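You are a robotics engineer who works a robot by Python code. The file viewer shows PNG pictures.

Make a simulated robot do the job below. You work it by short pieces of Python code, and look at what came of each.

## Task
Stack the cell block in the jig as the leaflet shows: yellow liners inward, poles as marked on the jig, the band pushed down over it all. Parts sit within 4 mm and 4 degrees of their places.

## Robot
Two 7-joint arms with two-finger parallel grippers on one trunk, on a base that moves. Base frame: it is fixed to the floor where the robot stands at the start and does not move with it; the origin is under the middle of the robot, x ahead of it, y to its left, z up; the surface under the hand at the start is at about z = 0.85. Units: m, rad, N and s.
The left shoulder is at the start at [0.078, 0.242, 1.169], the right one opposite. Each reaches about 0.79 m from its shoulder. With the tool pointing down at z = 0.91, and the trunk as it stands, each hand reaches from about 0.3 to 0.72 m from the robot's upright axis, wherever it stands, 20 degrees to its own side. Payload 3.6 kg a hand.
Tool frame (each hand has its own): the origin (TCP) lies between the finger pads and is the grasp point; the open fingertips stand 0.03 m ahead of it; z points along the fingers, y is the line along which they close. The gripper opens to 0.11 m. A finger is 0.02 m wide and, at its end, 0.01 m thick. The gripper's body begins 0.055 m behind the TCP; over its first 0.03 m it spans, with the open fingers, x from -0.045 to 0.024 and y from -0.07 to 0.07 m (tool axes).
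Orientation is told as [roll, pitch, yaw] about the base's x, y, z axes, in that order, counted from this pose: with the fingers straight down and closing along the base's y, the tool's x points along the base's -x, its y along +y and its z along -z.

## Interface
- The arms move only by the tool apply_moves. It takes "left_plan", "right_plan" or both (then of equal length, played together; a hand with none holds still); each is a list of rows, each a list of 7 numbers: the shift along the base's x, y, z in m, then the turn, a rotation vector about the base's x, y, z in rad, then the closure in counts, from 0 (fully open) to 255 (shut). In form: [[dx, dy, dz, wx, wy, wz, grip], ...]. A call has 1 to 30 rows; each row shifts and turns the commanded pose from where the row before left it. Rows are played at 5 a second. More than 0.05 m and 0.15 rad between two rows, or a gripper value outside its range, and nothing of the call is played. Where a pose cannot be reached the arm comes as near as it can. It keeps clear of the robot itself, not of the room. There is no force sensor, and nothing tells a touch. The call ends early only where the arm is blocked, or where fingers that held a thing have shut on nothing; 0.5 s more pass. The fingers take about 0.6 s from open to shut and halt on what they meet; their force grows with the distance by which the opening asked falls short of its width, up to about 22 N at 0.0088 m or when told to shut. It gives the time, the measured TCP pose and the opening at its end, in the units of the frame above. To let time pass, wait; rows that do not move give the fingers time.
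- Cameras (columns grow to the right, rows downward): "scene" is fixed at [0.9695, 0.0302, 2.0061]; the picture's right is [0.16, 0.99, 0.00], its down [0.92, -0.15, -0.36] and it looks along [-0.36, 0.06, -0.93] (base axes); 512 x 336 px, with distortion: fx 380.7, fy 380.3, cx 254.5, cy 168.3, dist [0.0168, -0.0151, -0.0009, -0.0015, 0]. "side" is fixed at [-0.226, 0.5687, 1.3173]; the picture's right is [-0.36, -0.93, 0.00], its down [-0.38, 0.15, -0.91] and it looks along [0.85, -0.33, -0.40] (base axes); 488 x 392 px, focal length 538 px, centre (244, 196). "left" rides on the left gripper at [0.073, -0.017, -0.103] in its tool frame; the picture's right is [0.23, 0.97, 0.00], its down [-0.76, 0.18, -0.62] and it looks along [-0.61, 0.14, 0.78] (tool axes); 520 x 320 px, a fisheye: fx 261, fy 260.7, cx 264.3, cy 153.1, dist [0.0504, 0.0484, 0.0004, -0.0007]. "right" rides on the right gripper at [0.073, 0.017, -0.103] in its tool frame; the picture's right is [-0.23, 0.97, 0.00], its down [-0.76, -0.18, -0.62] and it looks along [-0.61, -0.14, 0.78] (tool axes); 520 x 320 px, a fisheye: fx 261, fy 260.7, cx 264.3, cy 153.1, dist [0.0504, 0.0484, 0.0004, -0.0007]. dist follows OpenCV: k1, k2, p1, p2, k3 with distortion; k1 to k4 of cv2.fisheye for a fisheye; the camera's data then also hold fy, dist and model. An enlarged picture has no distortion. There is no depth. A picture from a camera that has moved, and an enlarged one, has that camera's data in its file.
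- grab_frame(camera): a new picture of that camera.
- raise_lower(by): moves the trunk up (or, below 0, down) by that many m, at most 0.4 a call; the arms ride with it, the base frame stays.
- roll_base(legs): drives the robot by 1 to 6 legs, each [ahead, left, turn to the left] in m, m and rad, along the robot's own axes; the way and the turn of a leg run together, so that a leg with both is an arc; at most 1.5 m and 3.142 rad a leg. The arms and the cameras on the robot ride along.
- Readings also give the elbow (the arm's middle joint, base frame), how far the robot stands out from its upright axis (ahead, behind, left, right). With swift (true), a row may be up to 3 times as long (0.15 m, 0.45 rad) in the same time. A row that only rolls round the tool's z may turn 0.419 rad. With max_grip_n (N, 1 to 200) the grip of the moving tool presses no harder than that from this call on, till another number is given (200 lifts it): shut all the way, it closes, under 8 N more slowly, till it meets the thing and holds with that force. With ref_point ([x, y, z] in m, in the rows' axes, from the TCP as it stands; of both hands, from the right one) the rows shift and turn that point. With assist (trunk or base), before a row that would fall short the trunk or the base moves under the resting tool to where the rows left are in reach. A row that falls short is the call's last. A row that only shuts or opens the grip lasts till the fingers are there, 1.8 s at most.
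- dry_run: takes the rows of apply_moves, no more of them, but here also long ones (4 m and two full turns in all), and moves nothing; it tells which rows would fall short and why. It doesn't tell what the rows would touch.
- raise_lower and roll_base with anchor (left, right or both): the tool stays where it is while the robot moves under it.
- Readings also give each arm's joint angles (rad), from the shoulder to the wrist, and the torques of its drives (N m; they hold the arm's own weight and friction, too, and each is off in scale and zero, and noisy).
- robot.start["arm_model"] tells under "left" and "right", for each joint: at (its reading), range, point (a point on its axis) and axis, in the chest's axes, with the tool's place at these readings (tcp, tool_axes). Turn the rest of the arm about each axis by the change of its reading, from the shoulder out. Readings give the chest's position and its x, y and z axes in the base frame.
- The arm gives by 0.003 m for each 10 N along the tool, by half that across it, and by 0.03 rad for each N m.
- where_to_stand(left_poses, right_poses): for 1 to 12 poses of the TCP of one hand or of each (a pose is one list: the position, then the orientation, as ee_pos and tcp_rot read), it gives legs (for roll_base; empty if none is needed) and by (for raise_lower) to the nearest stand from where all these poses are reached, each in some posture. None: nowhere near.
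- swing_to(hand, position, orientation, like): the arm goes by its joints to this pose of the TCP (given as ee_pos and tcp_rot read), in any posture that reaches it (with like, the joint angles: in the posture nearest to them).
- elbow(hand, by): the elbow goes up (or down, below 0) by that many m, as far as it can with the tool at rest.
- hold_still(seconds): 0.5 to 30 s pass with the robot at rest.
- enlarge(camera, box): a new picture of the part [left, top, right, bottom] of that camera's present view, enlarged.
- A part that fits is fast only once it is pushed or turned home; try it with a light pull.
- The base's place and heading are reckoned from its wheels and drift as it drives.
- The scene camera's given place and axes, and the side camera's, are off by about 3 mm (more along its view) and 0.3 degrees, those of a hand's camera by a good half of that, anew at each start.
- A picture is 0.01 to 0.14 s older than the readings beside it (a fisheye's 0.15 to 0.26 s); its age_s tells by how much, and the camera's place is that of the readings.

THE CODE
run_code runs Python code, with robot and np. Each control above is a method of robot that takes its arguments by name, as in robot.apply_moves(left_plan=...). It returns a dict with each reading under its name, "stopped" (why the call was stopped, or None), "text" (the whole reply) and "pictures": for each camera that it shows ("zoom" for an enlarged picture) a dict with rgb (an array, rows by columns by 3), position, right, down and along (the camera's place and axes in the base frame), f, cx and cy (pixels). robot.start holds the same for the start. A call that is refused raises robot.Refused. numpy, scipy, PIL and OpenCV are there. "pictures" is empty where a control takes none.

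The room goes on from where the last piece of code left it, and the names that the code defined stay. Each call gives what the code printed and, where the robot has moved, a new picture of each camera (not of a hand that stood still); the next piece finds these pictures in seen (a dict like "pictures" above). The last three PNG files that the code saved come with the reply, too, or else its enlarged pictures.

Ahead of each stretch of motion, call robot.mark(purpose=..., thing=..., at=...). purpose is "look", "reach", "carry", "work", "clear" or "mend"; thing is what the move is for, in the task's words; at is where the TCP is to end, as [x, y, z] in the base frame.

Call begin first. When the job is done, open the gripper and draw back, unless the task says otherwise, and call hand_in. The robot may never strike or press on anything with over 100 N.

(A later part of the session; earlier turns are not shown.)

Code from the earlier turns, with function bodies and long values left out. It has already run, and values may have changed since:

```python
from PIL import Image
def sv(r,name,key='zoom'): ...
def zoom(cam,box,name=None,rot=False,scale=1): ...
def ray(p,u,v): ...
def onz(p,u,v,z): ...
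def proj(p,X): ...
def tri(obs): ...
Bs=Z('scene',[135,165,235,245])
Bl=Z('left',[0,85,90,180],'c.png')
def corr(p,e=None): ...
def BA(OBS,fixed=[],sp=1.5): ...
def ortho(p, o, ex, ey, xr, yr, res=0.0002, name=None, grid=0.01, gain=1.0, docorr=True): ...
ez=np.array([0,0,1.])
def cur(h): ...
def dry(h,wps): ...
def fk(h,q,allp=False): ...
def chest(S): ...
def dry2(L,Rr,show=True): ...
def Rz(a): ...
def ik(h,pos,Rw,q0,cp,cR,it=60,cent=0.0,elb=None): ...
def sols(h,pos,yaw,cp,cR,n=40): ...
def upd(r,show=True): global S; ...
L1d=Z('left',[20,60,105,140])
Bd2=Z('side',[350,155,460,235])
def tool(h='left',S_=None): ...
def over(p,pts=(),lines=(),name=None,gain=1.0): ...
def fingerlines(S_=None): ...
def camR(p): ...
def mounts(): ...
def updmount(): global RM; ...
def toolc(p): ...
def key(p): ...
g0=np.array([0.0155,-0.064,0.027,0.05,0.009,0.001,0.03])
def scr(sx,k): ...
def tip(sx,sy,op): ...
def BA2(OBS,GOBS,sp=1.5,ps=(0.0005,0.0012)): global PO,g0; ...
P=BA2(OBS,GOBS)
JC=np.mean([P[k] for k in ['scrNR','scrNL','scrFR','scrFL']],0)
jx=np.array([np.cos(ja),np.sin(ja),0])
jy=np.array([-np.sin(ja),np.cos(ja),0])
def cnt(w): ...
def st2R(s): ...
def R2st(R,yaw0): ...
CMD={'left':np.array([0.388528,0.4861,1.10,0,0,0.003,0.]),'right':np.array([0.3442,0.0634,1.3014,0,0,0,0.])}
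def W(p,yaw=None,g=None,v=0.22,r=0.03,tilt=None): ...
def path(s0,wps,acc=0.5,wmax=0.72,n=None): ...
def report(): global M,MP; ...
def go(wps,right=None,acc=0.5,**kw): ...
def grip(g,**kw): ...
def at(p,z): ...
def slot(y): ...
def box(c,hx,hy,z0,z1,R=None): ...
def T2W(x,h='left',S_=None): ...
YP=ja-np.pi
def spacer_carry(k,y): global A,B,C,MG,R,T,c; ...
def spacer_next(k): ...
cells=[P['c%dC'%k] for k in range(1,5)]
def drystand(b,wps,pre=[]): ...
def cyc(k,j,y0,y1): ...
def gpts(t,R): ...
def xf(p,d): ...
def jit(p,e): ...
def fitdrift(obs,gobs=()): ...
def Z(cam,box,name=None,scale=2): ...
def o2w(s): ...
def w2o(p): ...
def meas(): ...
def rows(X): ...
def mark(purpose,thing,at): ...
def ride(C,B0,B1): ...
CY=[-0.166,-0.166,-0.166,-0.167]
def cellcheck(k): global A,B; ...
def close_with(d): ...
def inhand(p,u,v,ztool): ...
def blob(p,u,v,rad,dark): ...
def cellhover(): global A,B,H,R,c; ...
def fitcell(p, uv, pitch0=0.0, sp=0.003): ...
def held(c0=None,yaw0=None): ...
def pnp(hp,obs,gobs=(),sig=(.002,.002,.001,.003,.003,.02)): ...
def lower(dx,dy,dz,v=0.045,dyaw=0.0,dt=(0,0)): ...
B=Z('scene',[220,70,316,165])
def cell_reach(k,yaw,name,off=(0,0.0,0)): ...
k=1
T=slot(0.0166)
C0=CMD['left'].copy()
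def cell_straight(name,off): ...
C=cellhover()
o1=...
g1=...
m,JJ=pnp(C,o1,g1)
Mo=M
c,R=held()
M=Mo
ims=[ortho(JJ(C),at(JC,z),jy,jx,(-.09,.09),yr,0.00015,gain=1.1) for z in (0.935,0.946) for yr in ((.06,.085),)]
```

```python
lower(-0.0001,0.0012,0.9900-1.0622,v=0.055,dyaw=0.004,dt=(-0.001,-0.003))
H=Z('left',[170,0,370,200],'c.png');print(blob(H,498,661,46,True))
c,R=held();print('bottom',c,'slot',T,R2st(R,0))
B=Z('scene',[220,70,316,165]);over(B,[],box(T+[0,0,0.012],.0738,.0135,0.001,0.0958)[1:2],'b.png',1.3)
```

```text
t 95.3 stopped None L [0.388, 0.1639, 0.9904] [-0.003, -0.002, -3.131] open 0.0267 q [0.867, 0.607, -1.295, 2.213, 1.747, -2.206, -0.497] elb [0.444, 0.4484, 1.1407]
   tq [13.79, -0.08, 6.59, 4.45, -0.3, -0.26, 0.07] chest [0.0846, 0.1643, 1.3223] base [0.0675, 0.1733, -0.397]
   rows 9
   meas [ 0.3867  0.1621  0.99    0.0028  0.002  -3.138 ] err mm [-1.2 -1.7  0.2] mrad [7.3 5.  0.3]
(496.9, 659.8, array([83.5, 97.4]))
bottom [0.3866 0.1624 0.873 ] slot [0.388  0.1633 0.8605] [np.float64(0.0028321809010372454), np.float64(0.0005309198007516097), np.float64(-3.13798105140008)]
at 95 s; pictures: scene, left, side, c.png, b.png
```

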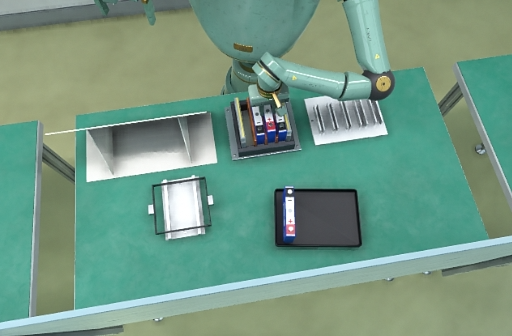

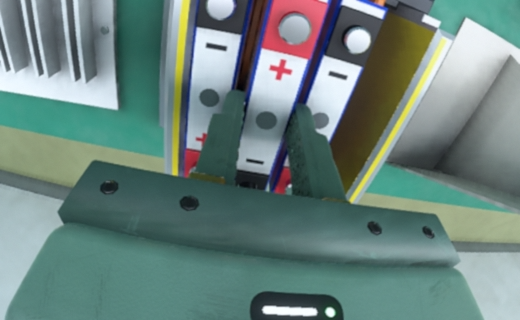

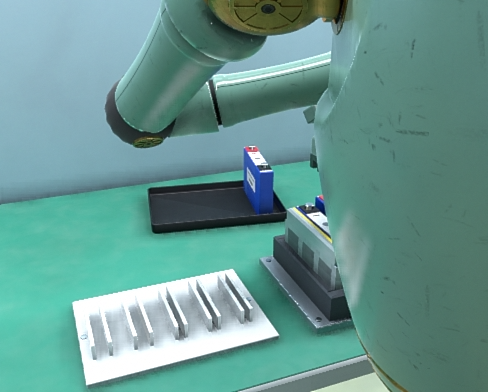

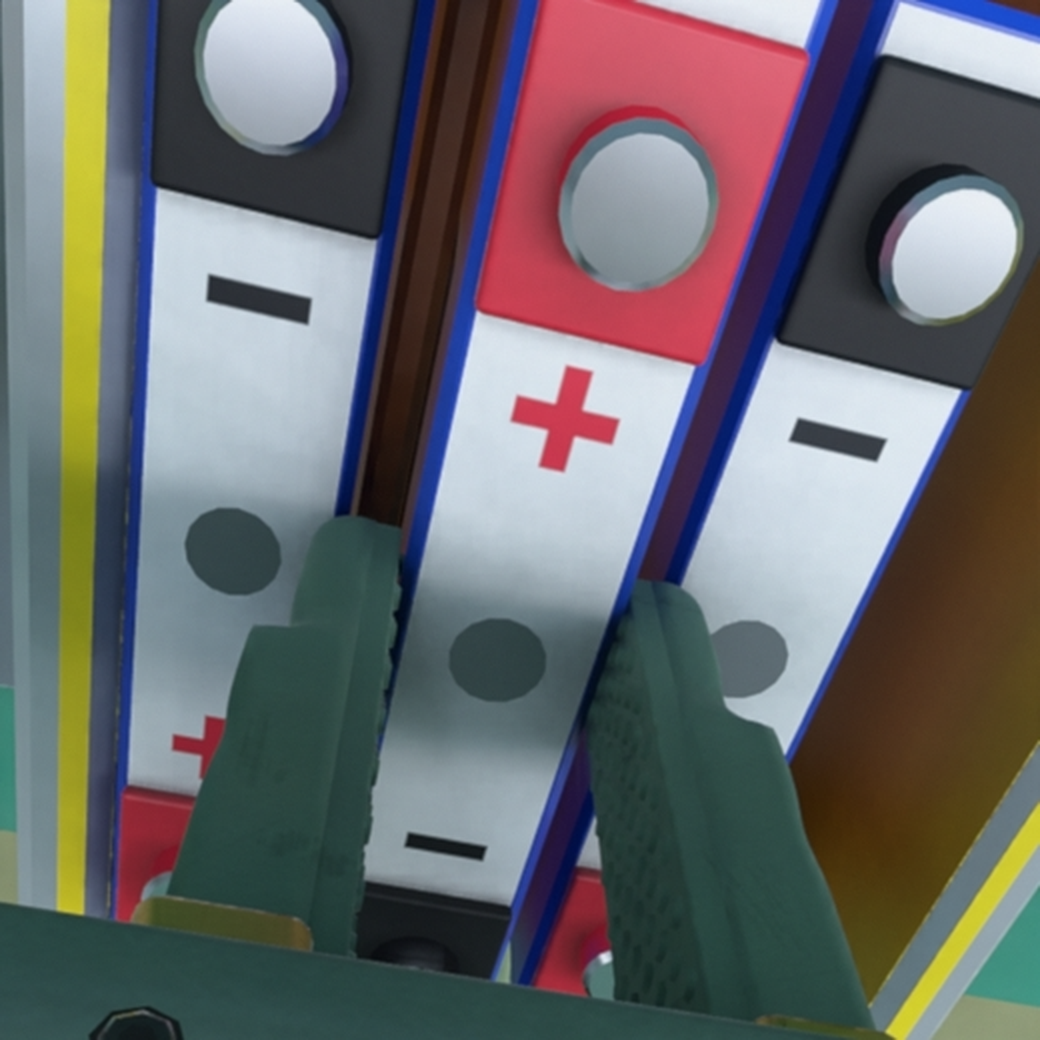

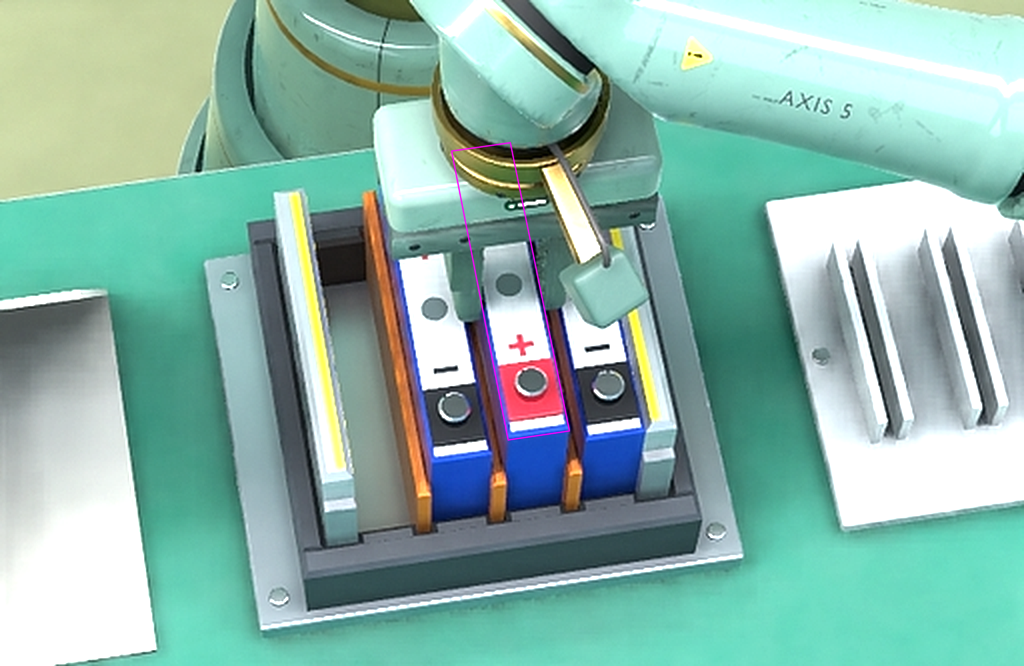

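```python
mark('clear','third cell',at(T,1.03))
grip(cnt(0.046))
H=Z('left',[170,0,370,200]);b=blob(H,498,606,43,True);print(b,onz(corr(H),b[0],b[1],0.958))
assert abs(b[1]-604)<12
k=0;cell_reach(k,CY[k]-np.pi-0.003,'fourth cell',off=(0.0003,-0.0003,0))
C=Z('scene',[220,80,306,165],'c.png')
```

```text
t 96.1 stopped None L [0.3883, 0.1643, 0.9905] [-0.003, -0.002, -3.131] open 0.046 q [0.867, 0.611, -1.293, 2.213, 1.747, -2.204, -0.501] elb [0.4423, 0.4452, 1.1382]
   tq [10.18, 1.67, 4.82, 3.4, -0.11, -0.1, 0.01] chest [0.0844, 0.1644, 1.3224] base [0.0676, 0.1733, -0.397]
   meas [ 0.387   0.1625  0.9902  0.0026  0.0022 -3.1382] err mm [-0.9 -1.3  0.4] mrad [7.1 5.2 0.1]
(500.3, 615.9, array([81.6, 91.8])) [0.3855 0.1622 0.958 ]
t 99.3 stopped None L [0.7074, 0.1773, 0.9706] [0.002, -0.002, 2.985] open 0.046 q [1.087, 0.325, -0.86, 0.827, 1.473, -1.901, -1.976] elb [0.4737, 0.3494, 1.1846]
   tq [18.36, 0.74, 3.56, 3.31, -0.12, -0.01, -0.02] chest [0.0846, 0.1643, 1.3221] base [0.0676, 0.1733, -0.397]
   rows 14
   meas [ 0.7059  0.1724  0.9704 -0.0023  0.0018 -3.3067] err mm [-1.4 -1.1  0.1] mrad [-0.3  1.8  3.8]
cell in hand frame [-0.0009 -0.0016 -0.0202]
at 99 s; pictures: scene, left, side, a.png, b.png, c.png
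```

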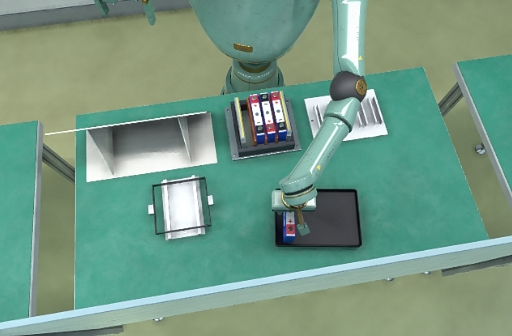

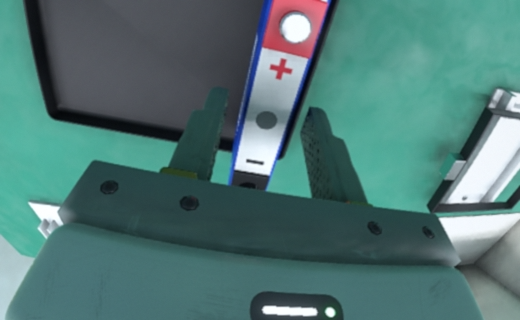

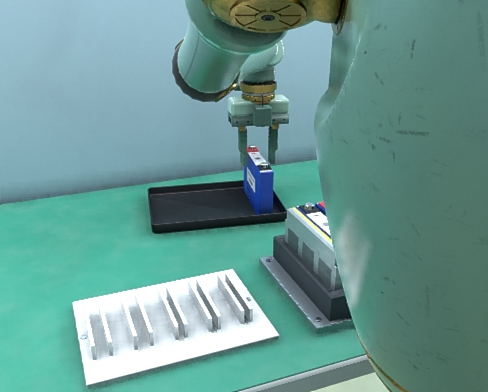

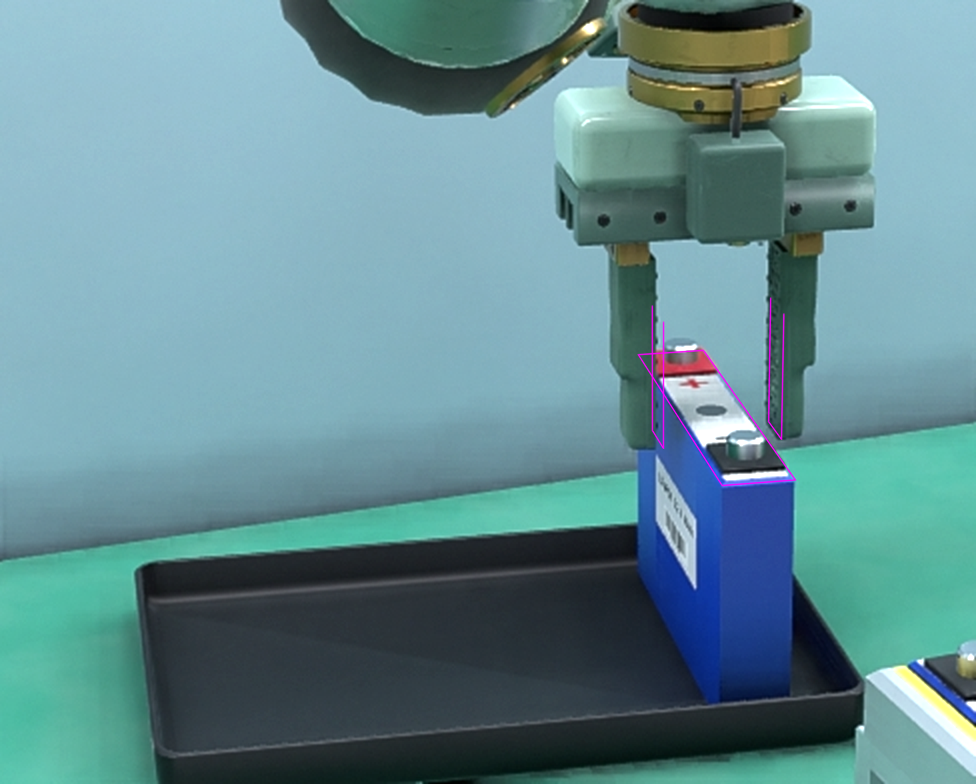

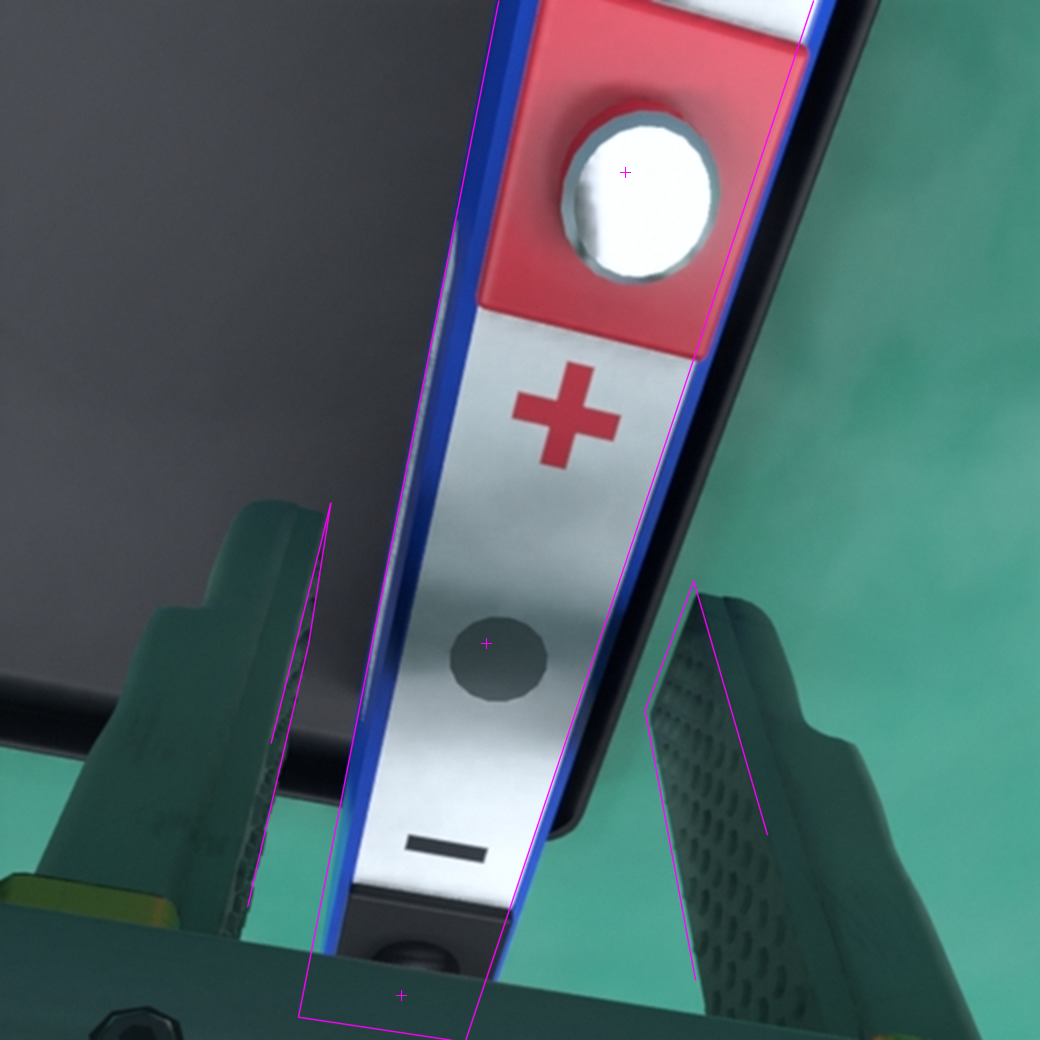

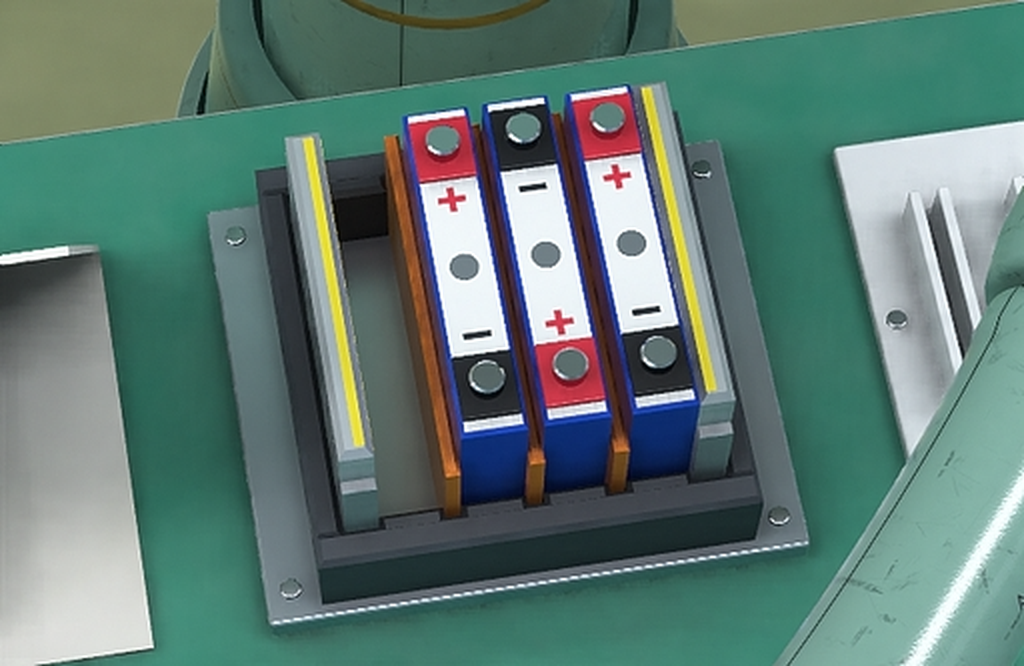

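```python
grip(255);MG=M.copy()
T=slot(-0.0511);C0=CMD['left'].copy();t=T+[0.0003,0.0002,0]
mark('carry','fourth cell',at(T,0.99))
go([W(at(C0,0.995),v=0.08,r=0.003),W(at(C0,1.03),v=0.15,r=0.02),W(at(0.45*C0[:3]+0.55*t,1.105),YP-0.07,r=0.04),W(at(t,1.108),YP-0.002,r=0.015,tilt=[-0.0035,-0.002]),W(at(t,1.083),v=0.08)])
C=cellhover()
```

```text
t 99.8 stopped None L [0.7078, 0.1775, 0.9704] [0.002, -0.002, 2.985] open 0.0267 q [1.089, 0.323, -0.86, 0.82, 1.471, -1.899, -1.981] elb [0.4741, 0.3497, 1.1812]
   tq [19.12, 1.32, 3.74, 4.21, -0.14, 0.08, 0.04] chest [0.0844, 0.1643, 1.3221] base [0.0675, 0.1733, -0.397]
   meas [ 0.7072  0.1728  0.9697 -0.0003  0.0022 -3.3072] err mm [-0.1 -0.7 -0.6] mrad [1.7 2.2 3.4]
t 103.0 stopped None L [0.3903, 0.0974, 1.0828] [-0.002, 0.0, -3.131] open 0.0267 q [1.237, 0.401, -1.346, 2.112, 2.119, -2.276, -0.274] elb [0.492, 0.3626, 1.2137]
   tq [15.68, -1.65, 7.83, 2.64, -0.01, -0.08, 0.02] chest [0.085, 0.1642, 1.3218] base [0.0676, 0.1733, -0.397]
   rows 13
   meas [ 0.3893  0.0948  1.083   0.0039 -0.0002 -3.1394] err mm [ 0.7 -0.9 -0. ] mrad [7.4 1.8 0.9]
(496.5, 664.4, array([83.9, 97.2])) (636.4, 214.8, array([143.6, 157.6])) [-0.0003 -0.0001  0.0197] [0.0531 0.     0.0107]
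bottom [0.3895 0.0953 0.966 ] slot [0.3883 0.0956 0.8605] [np.float64(0.003884435070609834), np.float64(-0.0022718541176131005), np.float64(-3.1393873630119025)]
at 103 s; pictures: scene, left, side, a.png, b.png, c.png
```

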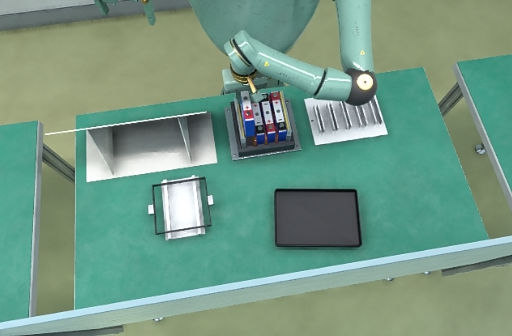

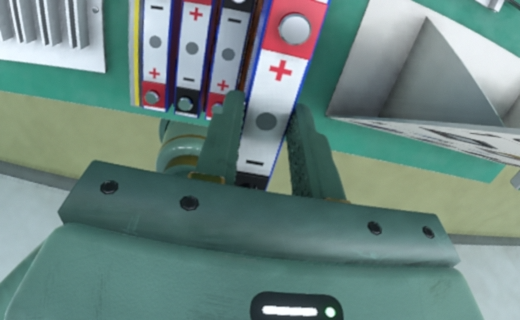

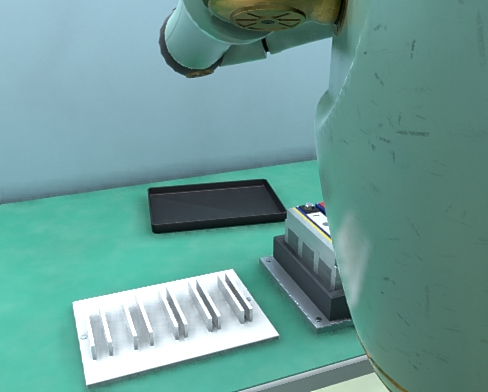

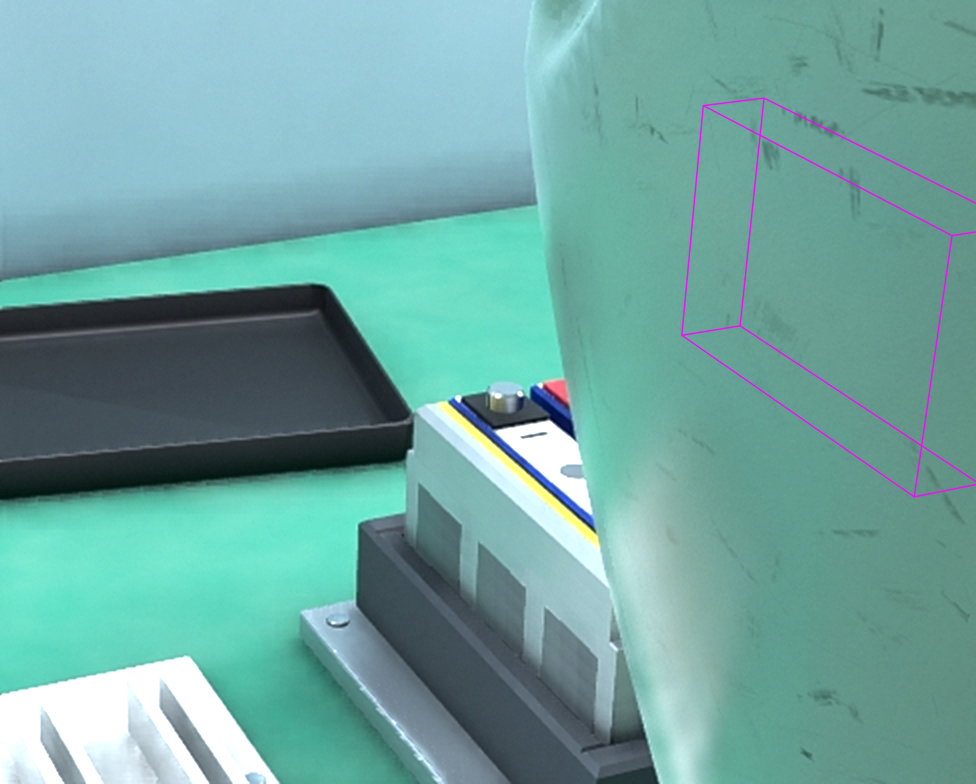

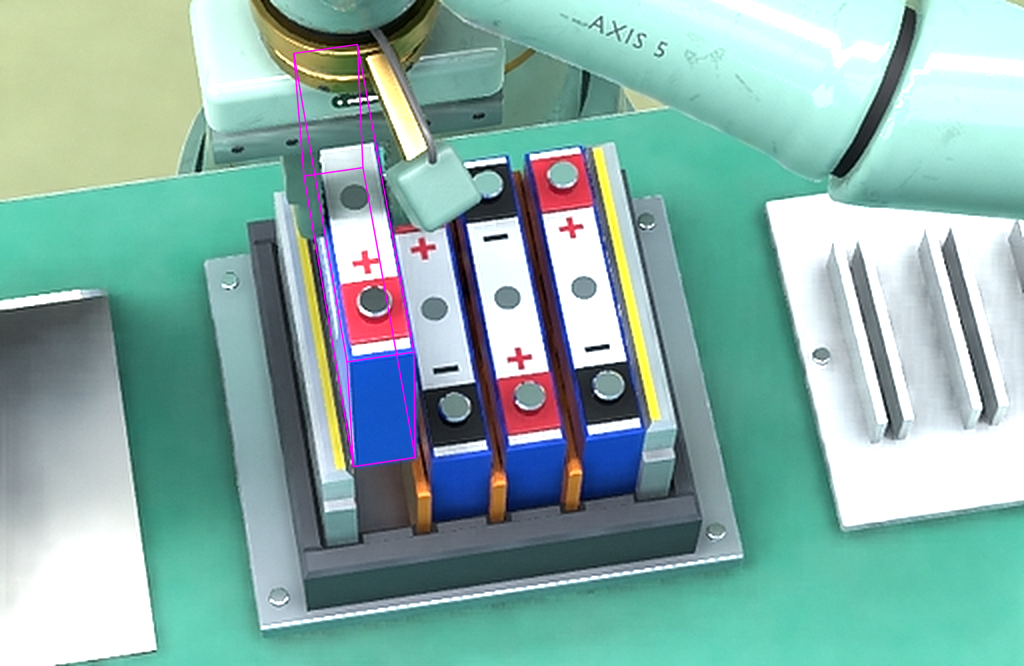

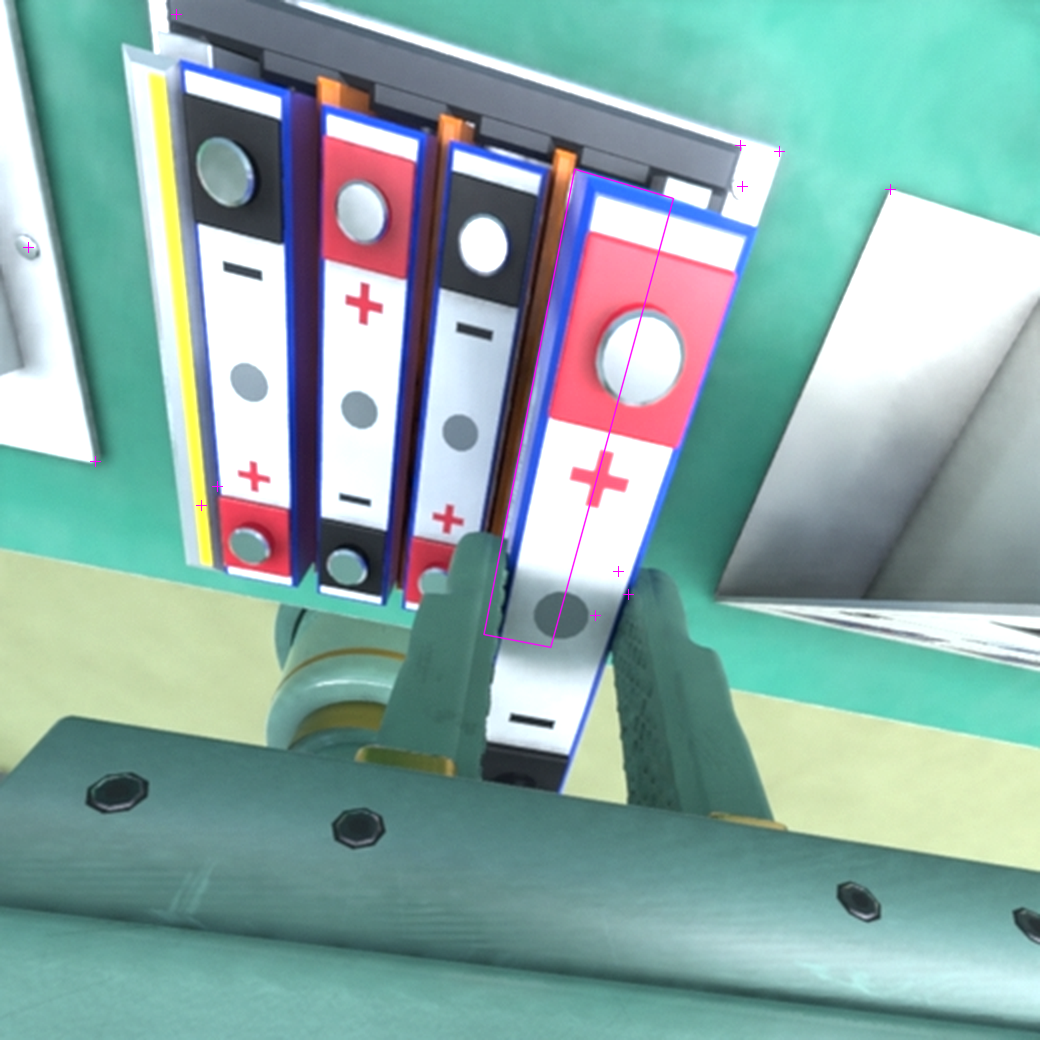

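```python
lower(-0.0003,0.0003,0.9900-1.083,v=0.055,dyaw=0.0,dt=(-0.001,0.001))
H=Z('left',[170,0,370,200],'c.png');print(blob(H,498,661,46,True))
c,R=held();print('bottom',c,'slot',T,R2st(R,0))
B=Z('scene',[220,70,316,165]);over(B,[],box(T+[0,0,0.012],.0738,.0135,0.001,0.0958)[1:2],'b.png',1.3)
```

```text
t 105.7 stopped None L [0.3889, 0.098, 0.9903] [-0.001, 0.0, -3.129] open 0.0267 q [0.967, 0.403, -1.354, 2.018, 1.766, -2.19, -0.473] elb [0.4561, 0.3792, 1.1413]
   tq [14.39, -1.93, 7.31, 4.02, -0.11, -0.14, -0.09] chest [0.0849, 0.164, 1.3218] base [0.0676, 0.1733, -0.397]
   rows 11
   meas [ 0.3874  0.0962  0.9905  0.0017  0.0002 -3.1382] err mm [-0.9  0.2  0.5] mrad [6.2 1.2 2.1]
(496.5, 664.3, array([83.9, 97.4]))
bottom [0.3875 0.0964 0.8735] slot [0.3883 0.0956 0.8605] [np.float64(0.0017444278043883409), np.float64(-0.0019035885244848508), np.float64(-3.1381651109445223)]
at 106 s; pictures: scene, left, side, c.png, b.png
```

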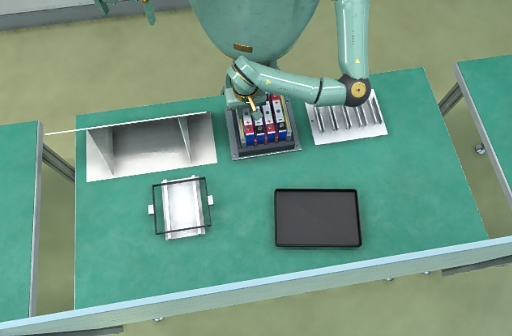

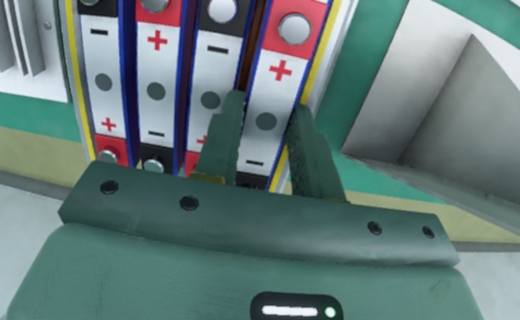

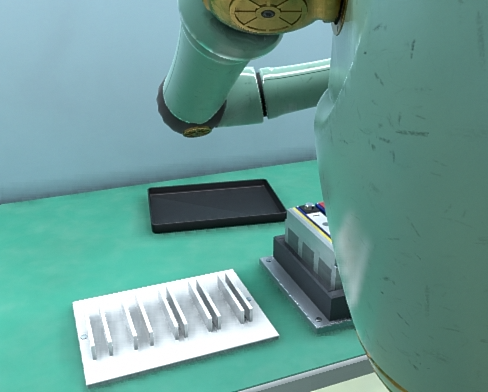

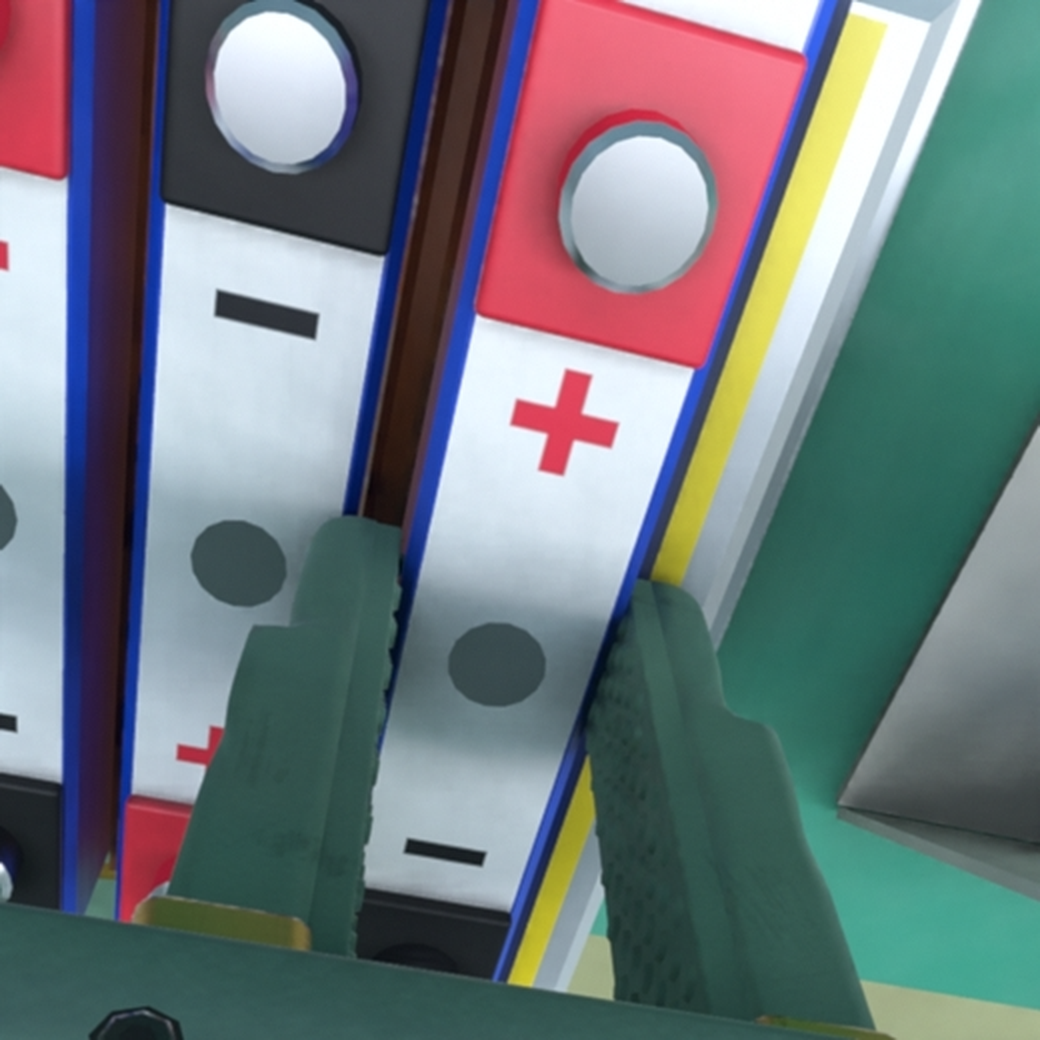

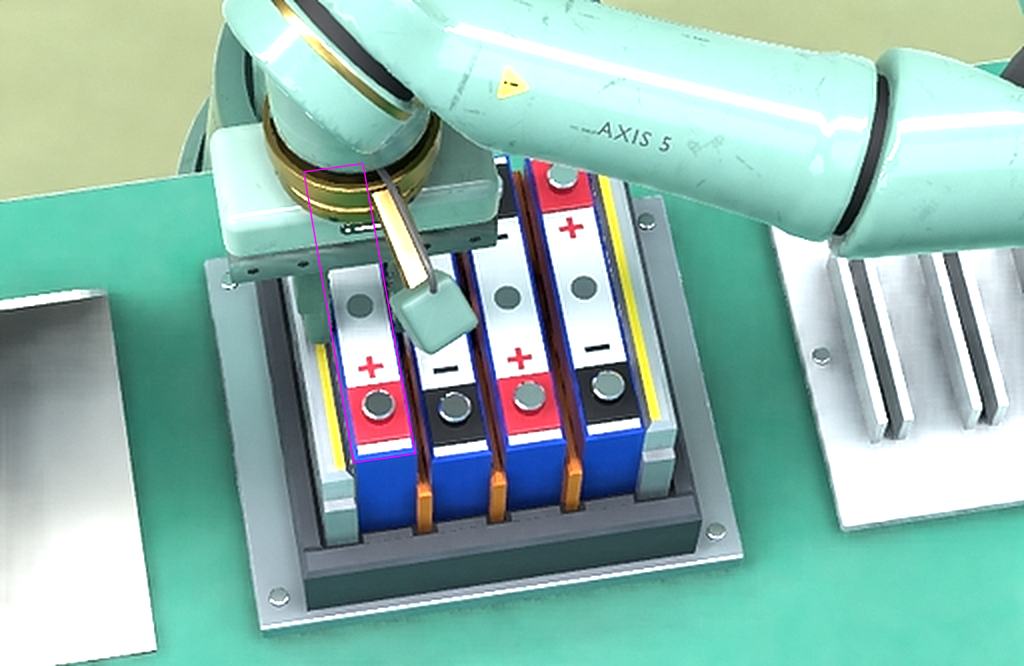

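```python
mark('clear','fourth cell',at(T,1.04))
grip(cnt(0.05))
H=Z('left',[170,0,370,200]);b=blob(H,498,612,43,True);print(b,onz(corr(H),b[0],b[1],0.958))
BC=(P['dNL']+P['dFR'])/2;print(BC)
Image.fromarray(np.hstack([ortho(p,at(BC,0.8843),jy,jx,(-.11,.11),(-.1,.1),0.0003,gain=1.3) for p in (Bs,L1d)])).save('a.png')
Image.fromarray(np.vstack([ortho(p,at(BC,0.85)+jy*y,-jx,-ez,(-.09,.09),(-.045,-.005),0.00015,gain=1.5) for p in (Bd2,Bl) for y in (0.083,0.0985)])).save('b.png')
Image.fromarray(Bd2['rgb']).save('c.png')
```

```text
t 106.4 stopped None L [0.3894, 0.0972, 0.9893] [-0.001, 0.0, -3.131] open 0.0497 q [0.967, 0.401, -1.356, 2.014, 1.765, -2.189, -0.475] elb [0.4548, 0.3761, 1.1418]
   tq [12.03, -0.39, 5.15, 3.13, -0.04, -0.07, -0.01] chest [0.0845, 0.1643, 1.3219] base [0.0676, 0.1733, -0.397]
   meas [ 0.3873  0.0957  0.9898  0.002   0.0003 -3.1393] err mm [-1.  -0.4 -0.2] mrad [6.5 1.3 1. ]
(496.3, 616.2, array([81.6, 91.4])) [0.3855 0.0961 0.958 ]
[ 0.6191 -0.1424  0.8843]
at 106 s; pictures: scene, left, side, a.png, b.png, c.png
```

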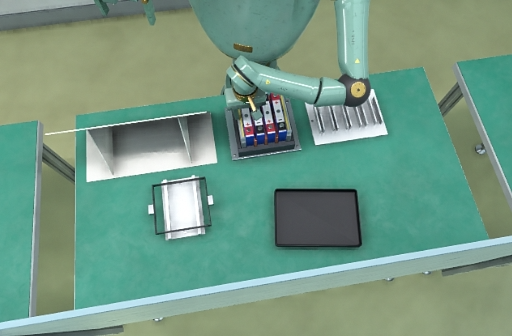

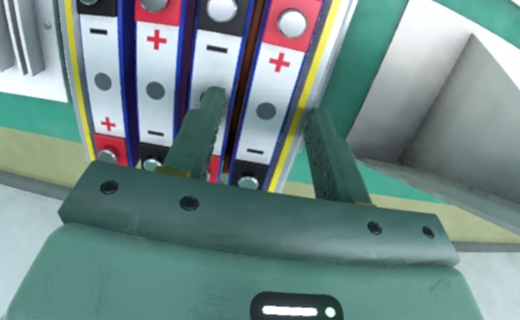

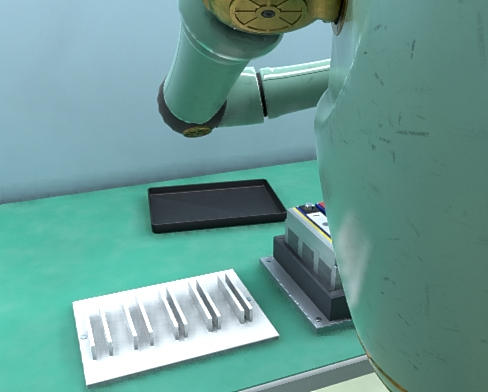

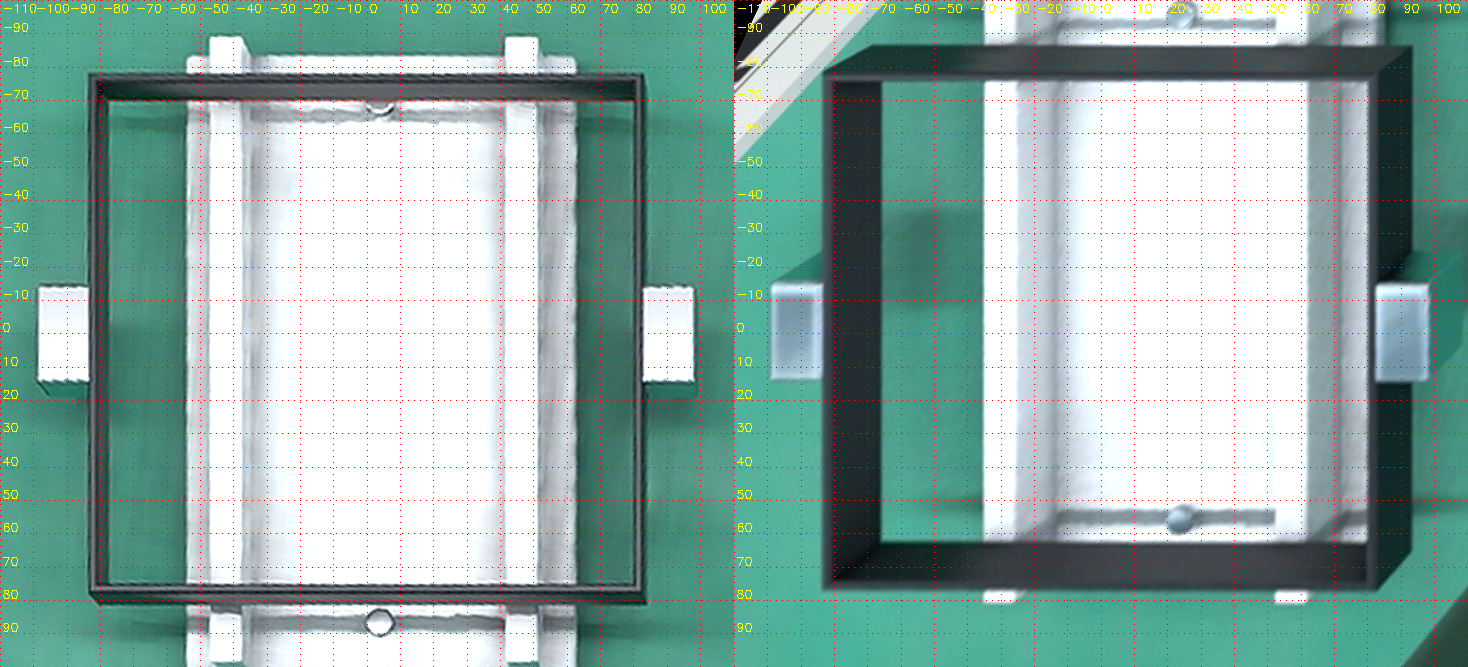

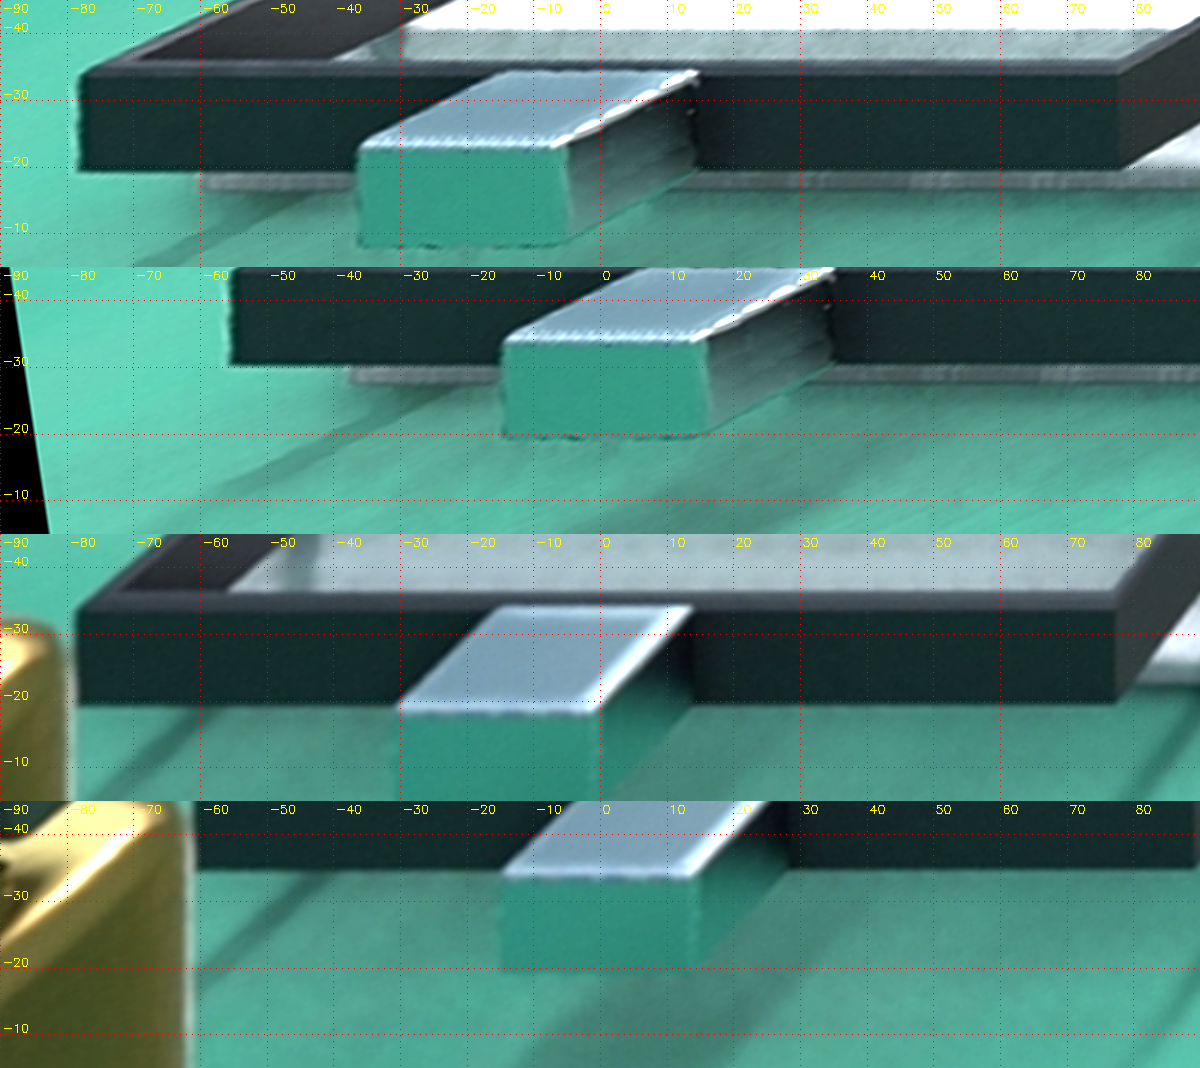

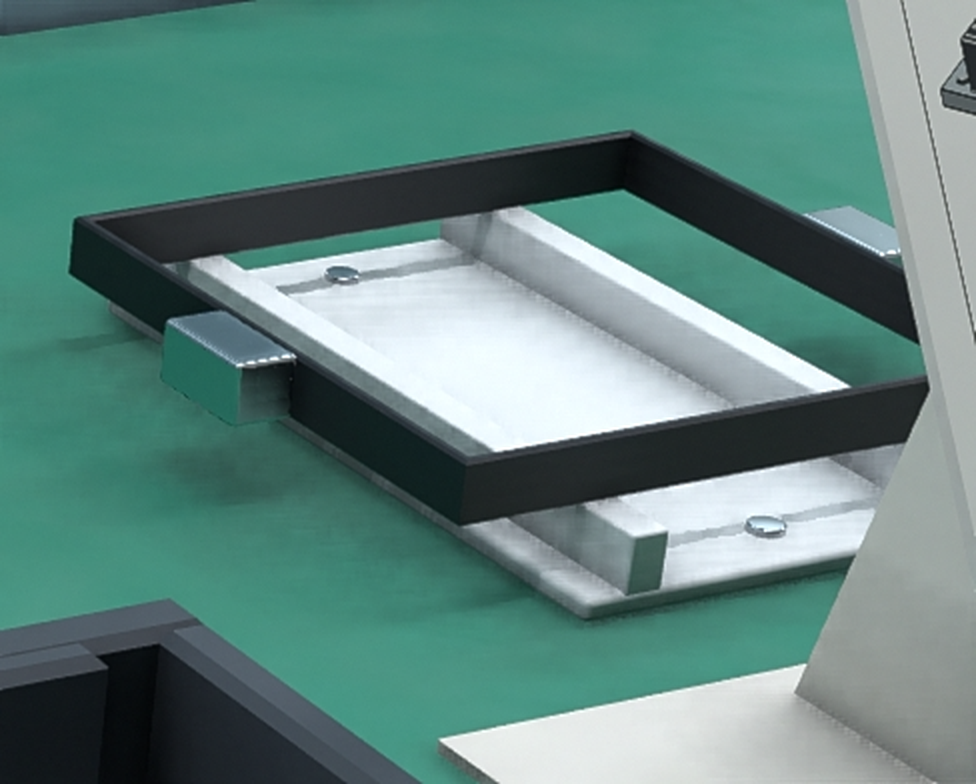

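```python
for u,v in ((434,309),(507,297),(583,287)): X=onz(corr(B),u,v,0.9578)-JC;print('scene',X@jx,X@jy)
for u,v in ((460,432),(359,409),(249,382)): X=onz(corr(C),u,v,0.9578)-JC;print('hand',X@jx,X@jy)
for (u,v),(a,b) in zip(((434,309),(507,297),(583,287)),((460,432),(359,409),(249,382))): print(tri([(corr(B),u,v),(corr(C),a,b)]))
H4=Z('left',[50,0,370,200])
Image.fromarray(ortho(H4,at(JC,0.9578),jy,jx,(-.09,.09),(-.06,.085),0.00015)).save('a.png')
Image.fromarray(ortho(C,at(JC,0.9566),jy,jx,(-.09,.09),(-.085,.085),0.00015)).save('b.png')
ims=[ortho(p,at(BC,0.8845),jx,jy,xr,(.06,.09),0.00005,gain=2,grid=0.005) for p in (Bs,L1d) for xr in ((-.088,-.063),(.063,.088))]
Image.fromarray(np.vstack([np.hstack(ims[:2]),np.hstack(ims[2:])])).save('c.png')
```

```text
scene -0.0004814847781072704 -0.016877815930977744
scene -0.001207468353410245 0.01634084144074656
scene -0.0007149171279050429 0.05082016838159601
hand -0.000705403856330898 -0.017461216065835287
hand -0.0009321801982476301 0.015926840017749883
hand -0.0005633275990494497 0.05079184996105764
(array([0.3872, 0.1296, 0.957 ]), array([0.0003, 0.0003]))
(array([0.3871, 0.1628, 0.958 ]), array([0.0002, 0.0002]))
(array([0.3874, 0.1974, 0.9581]), array([0.0001, 0.0001]))
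at 106 s; pictures: a.png, b.png, c.png
```

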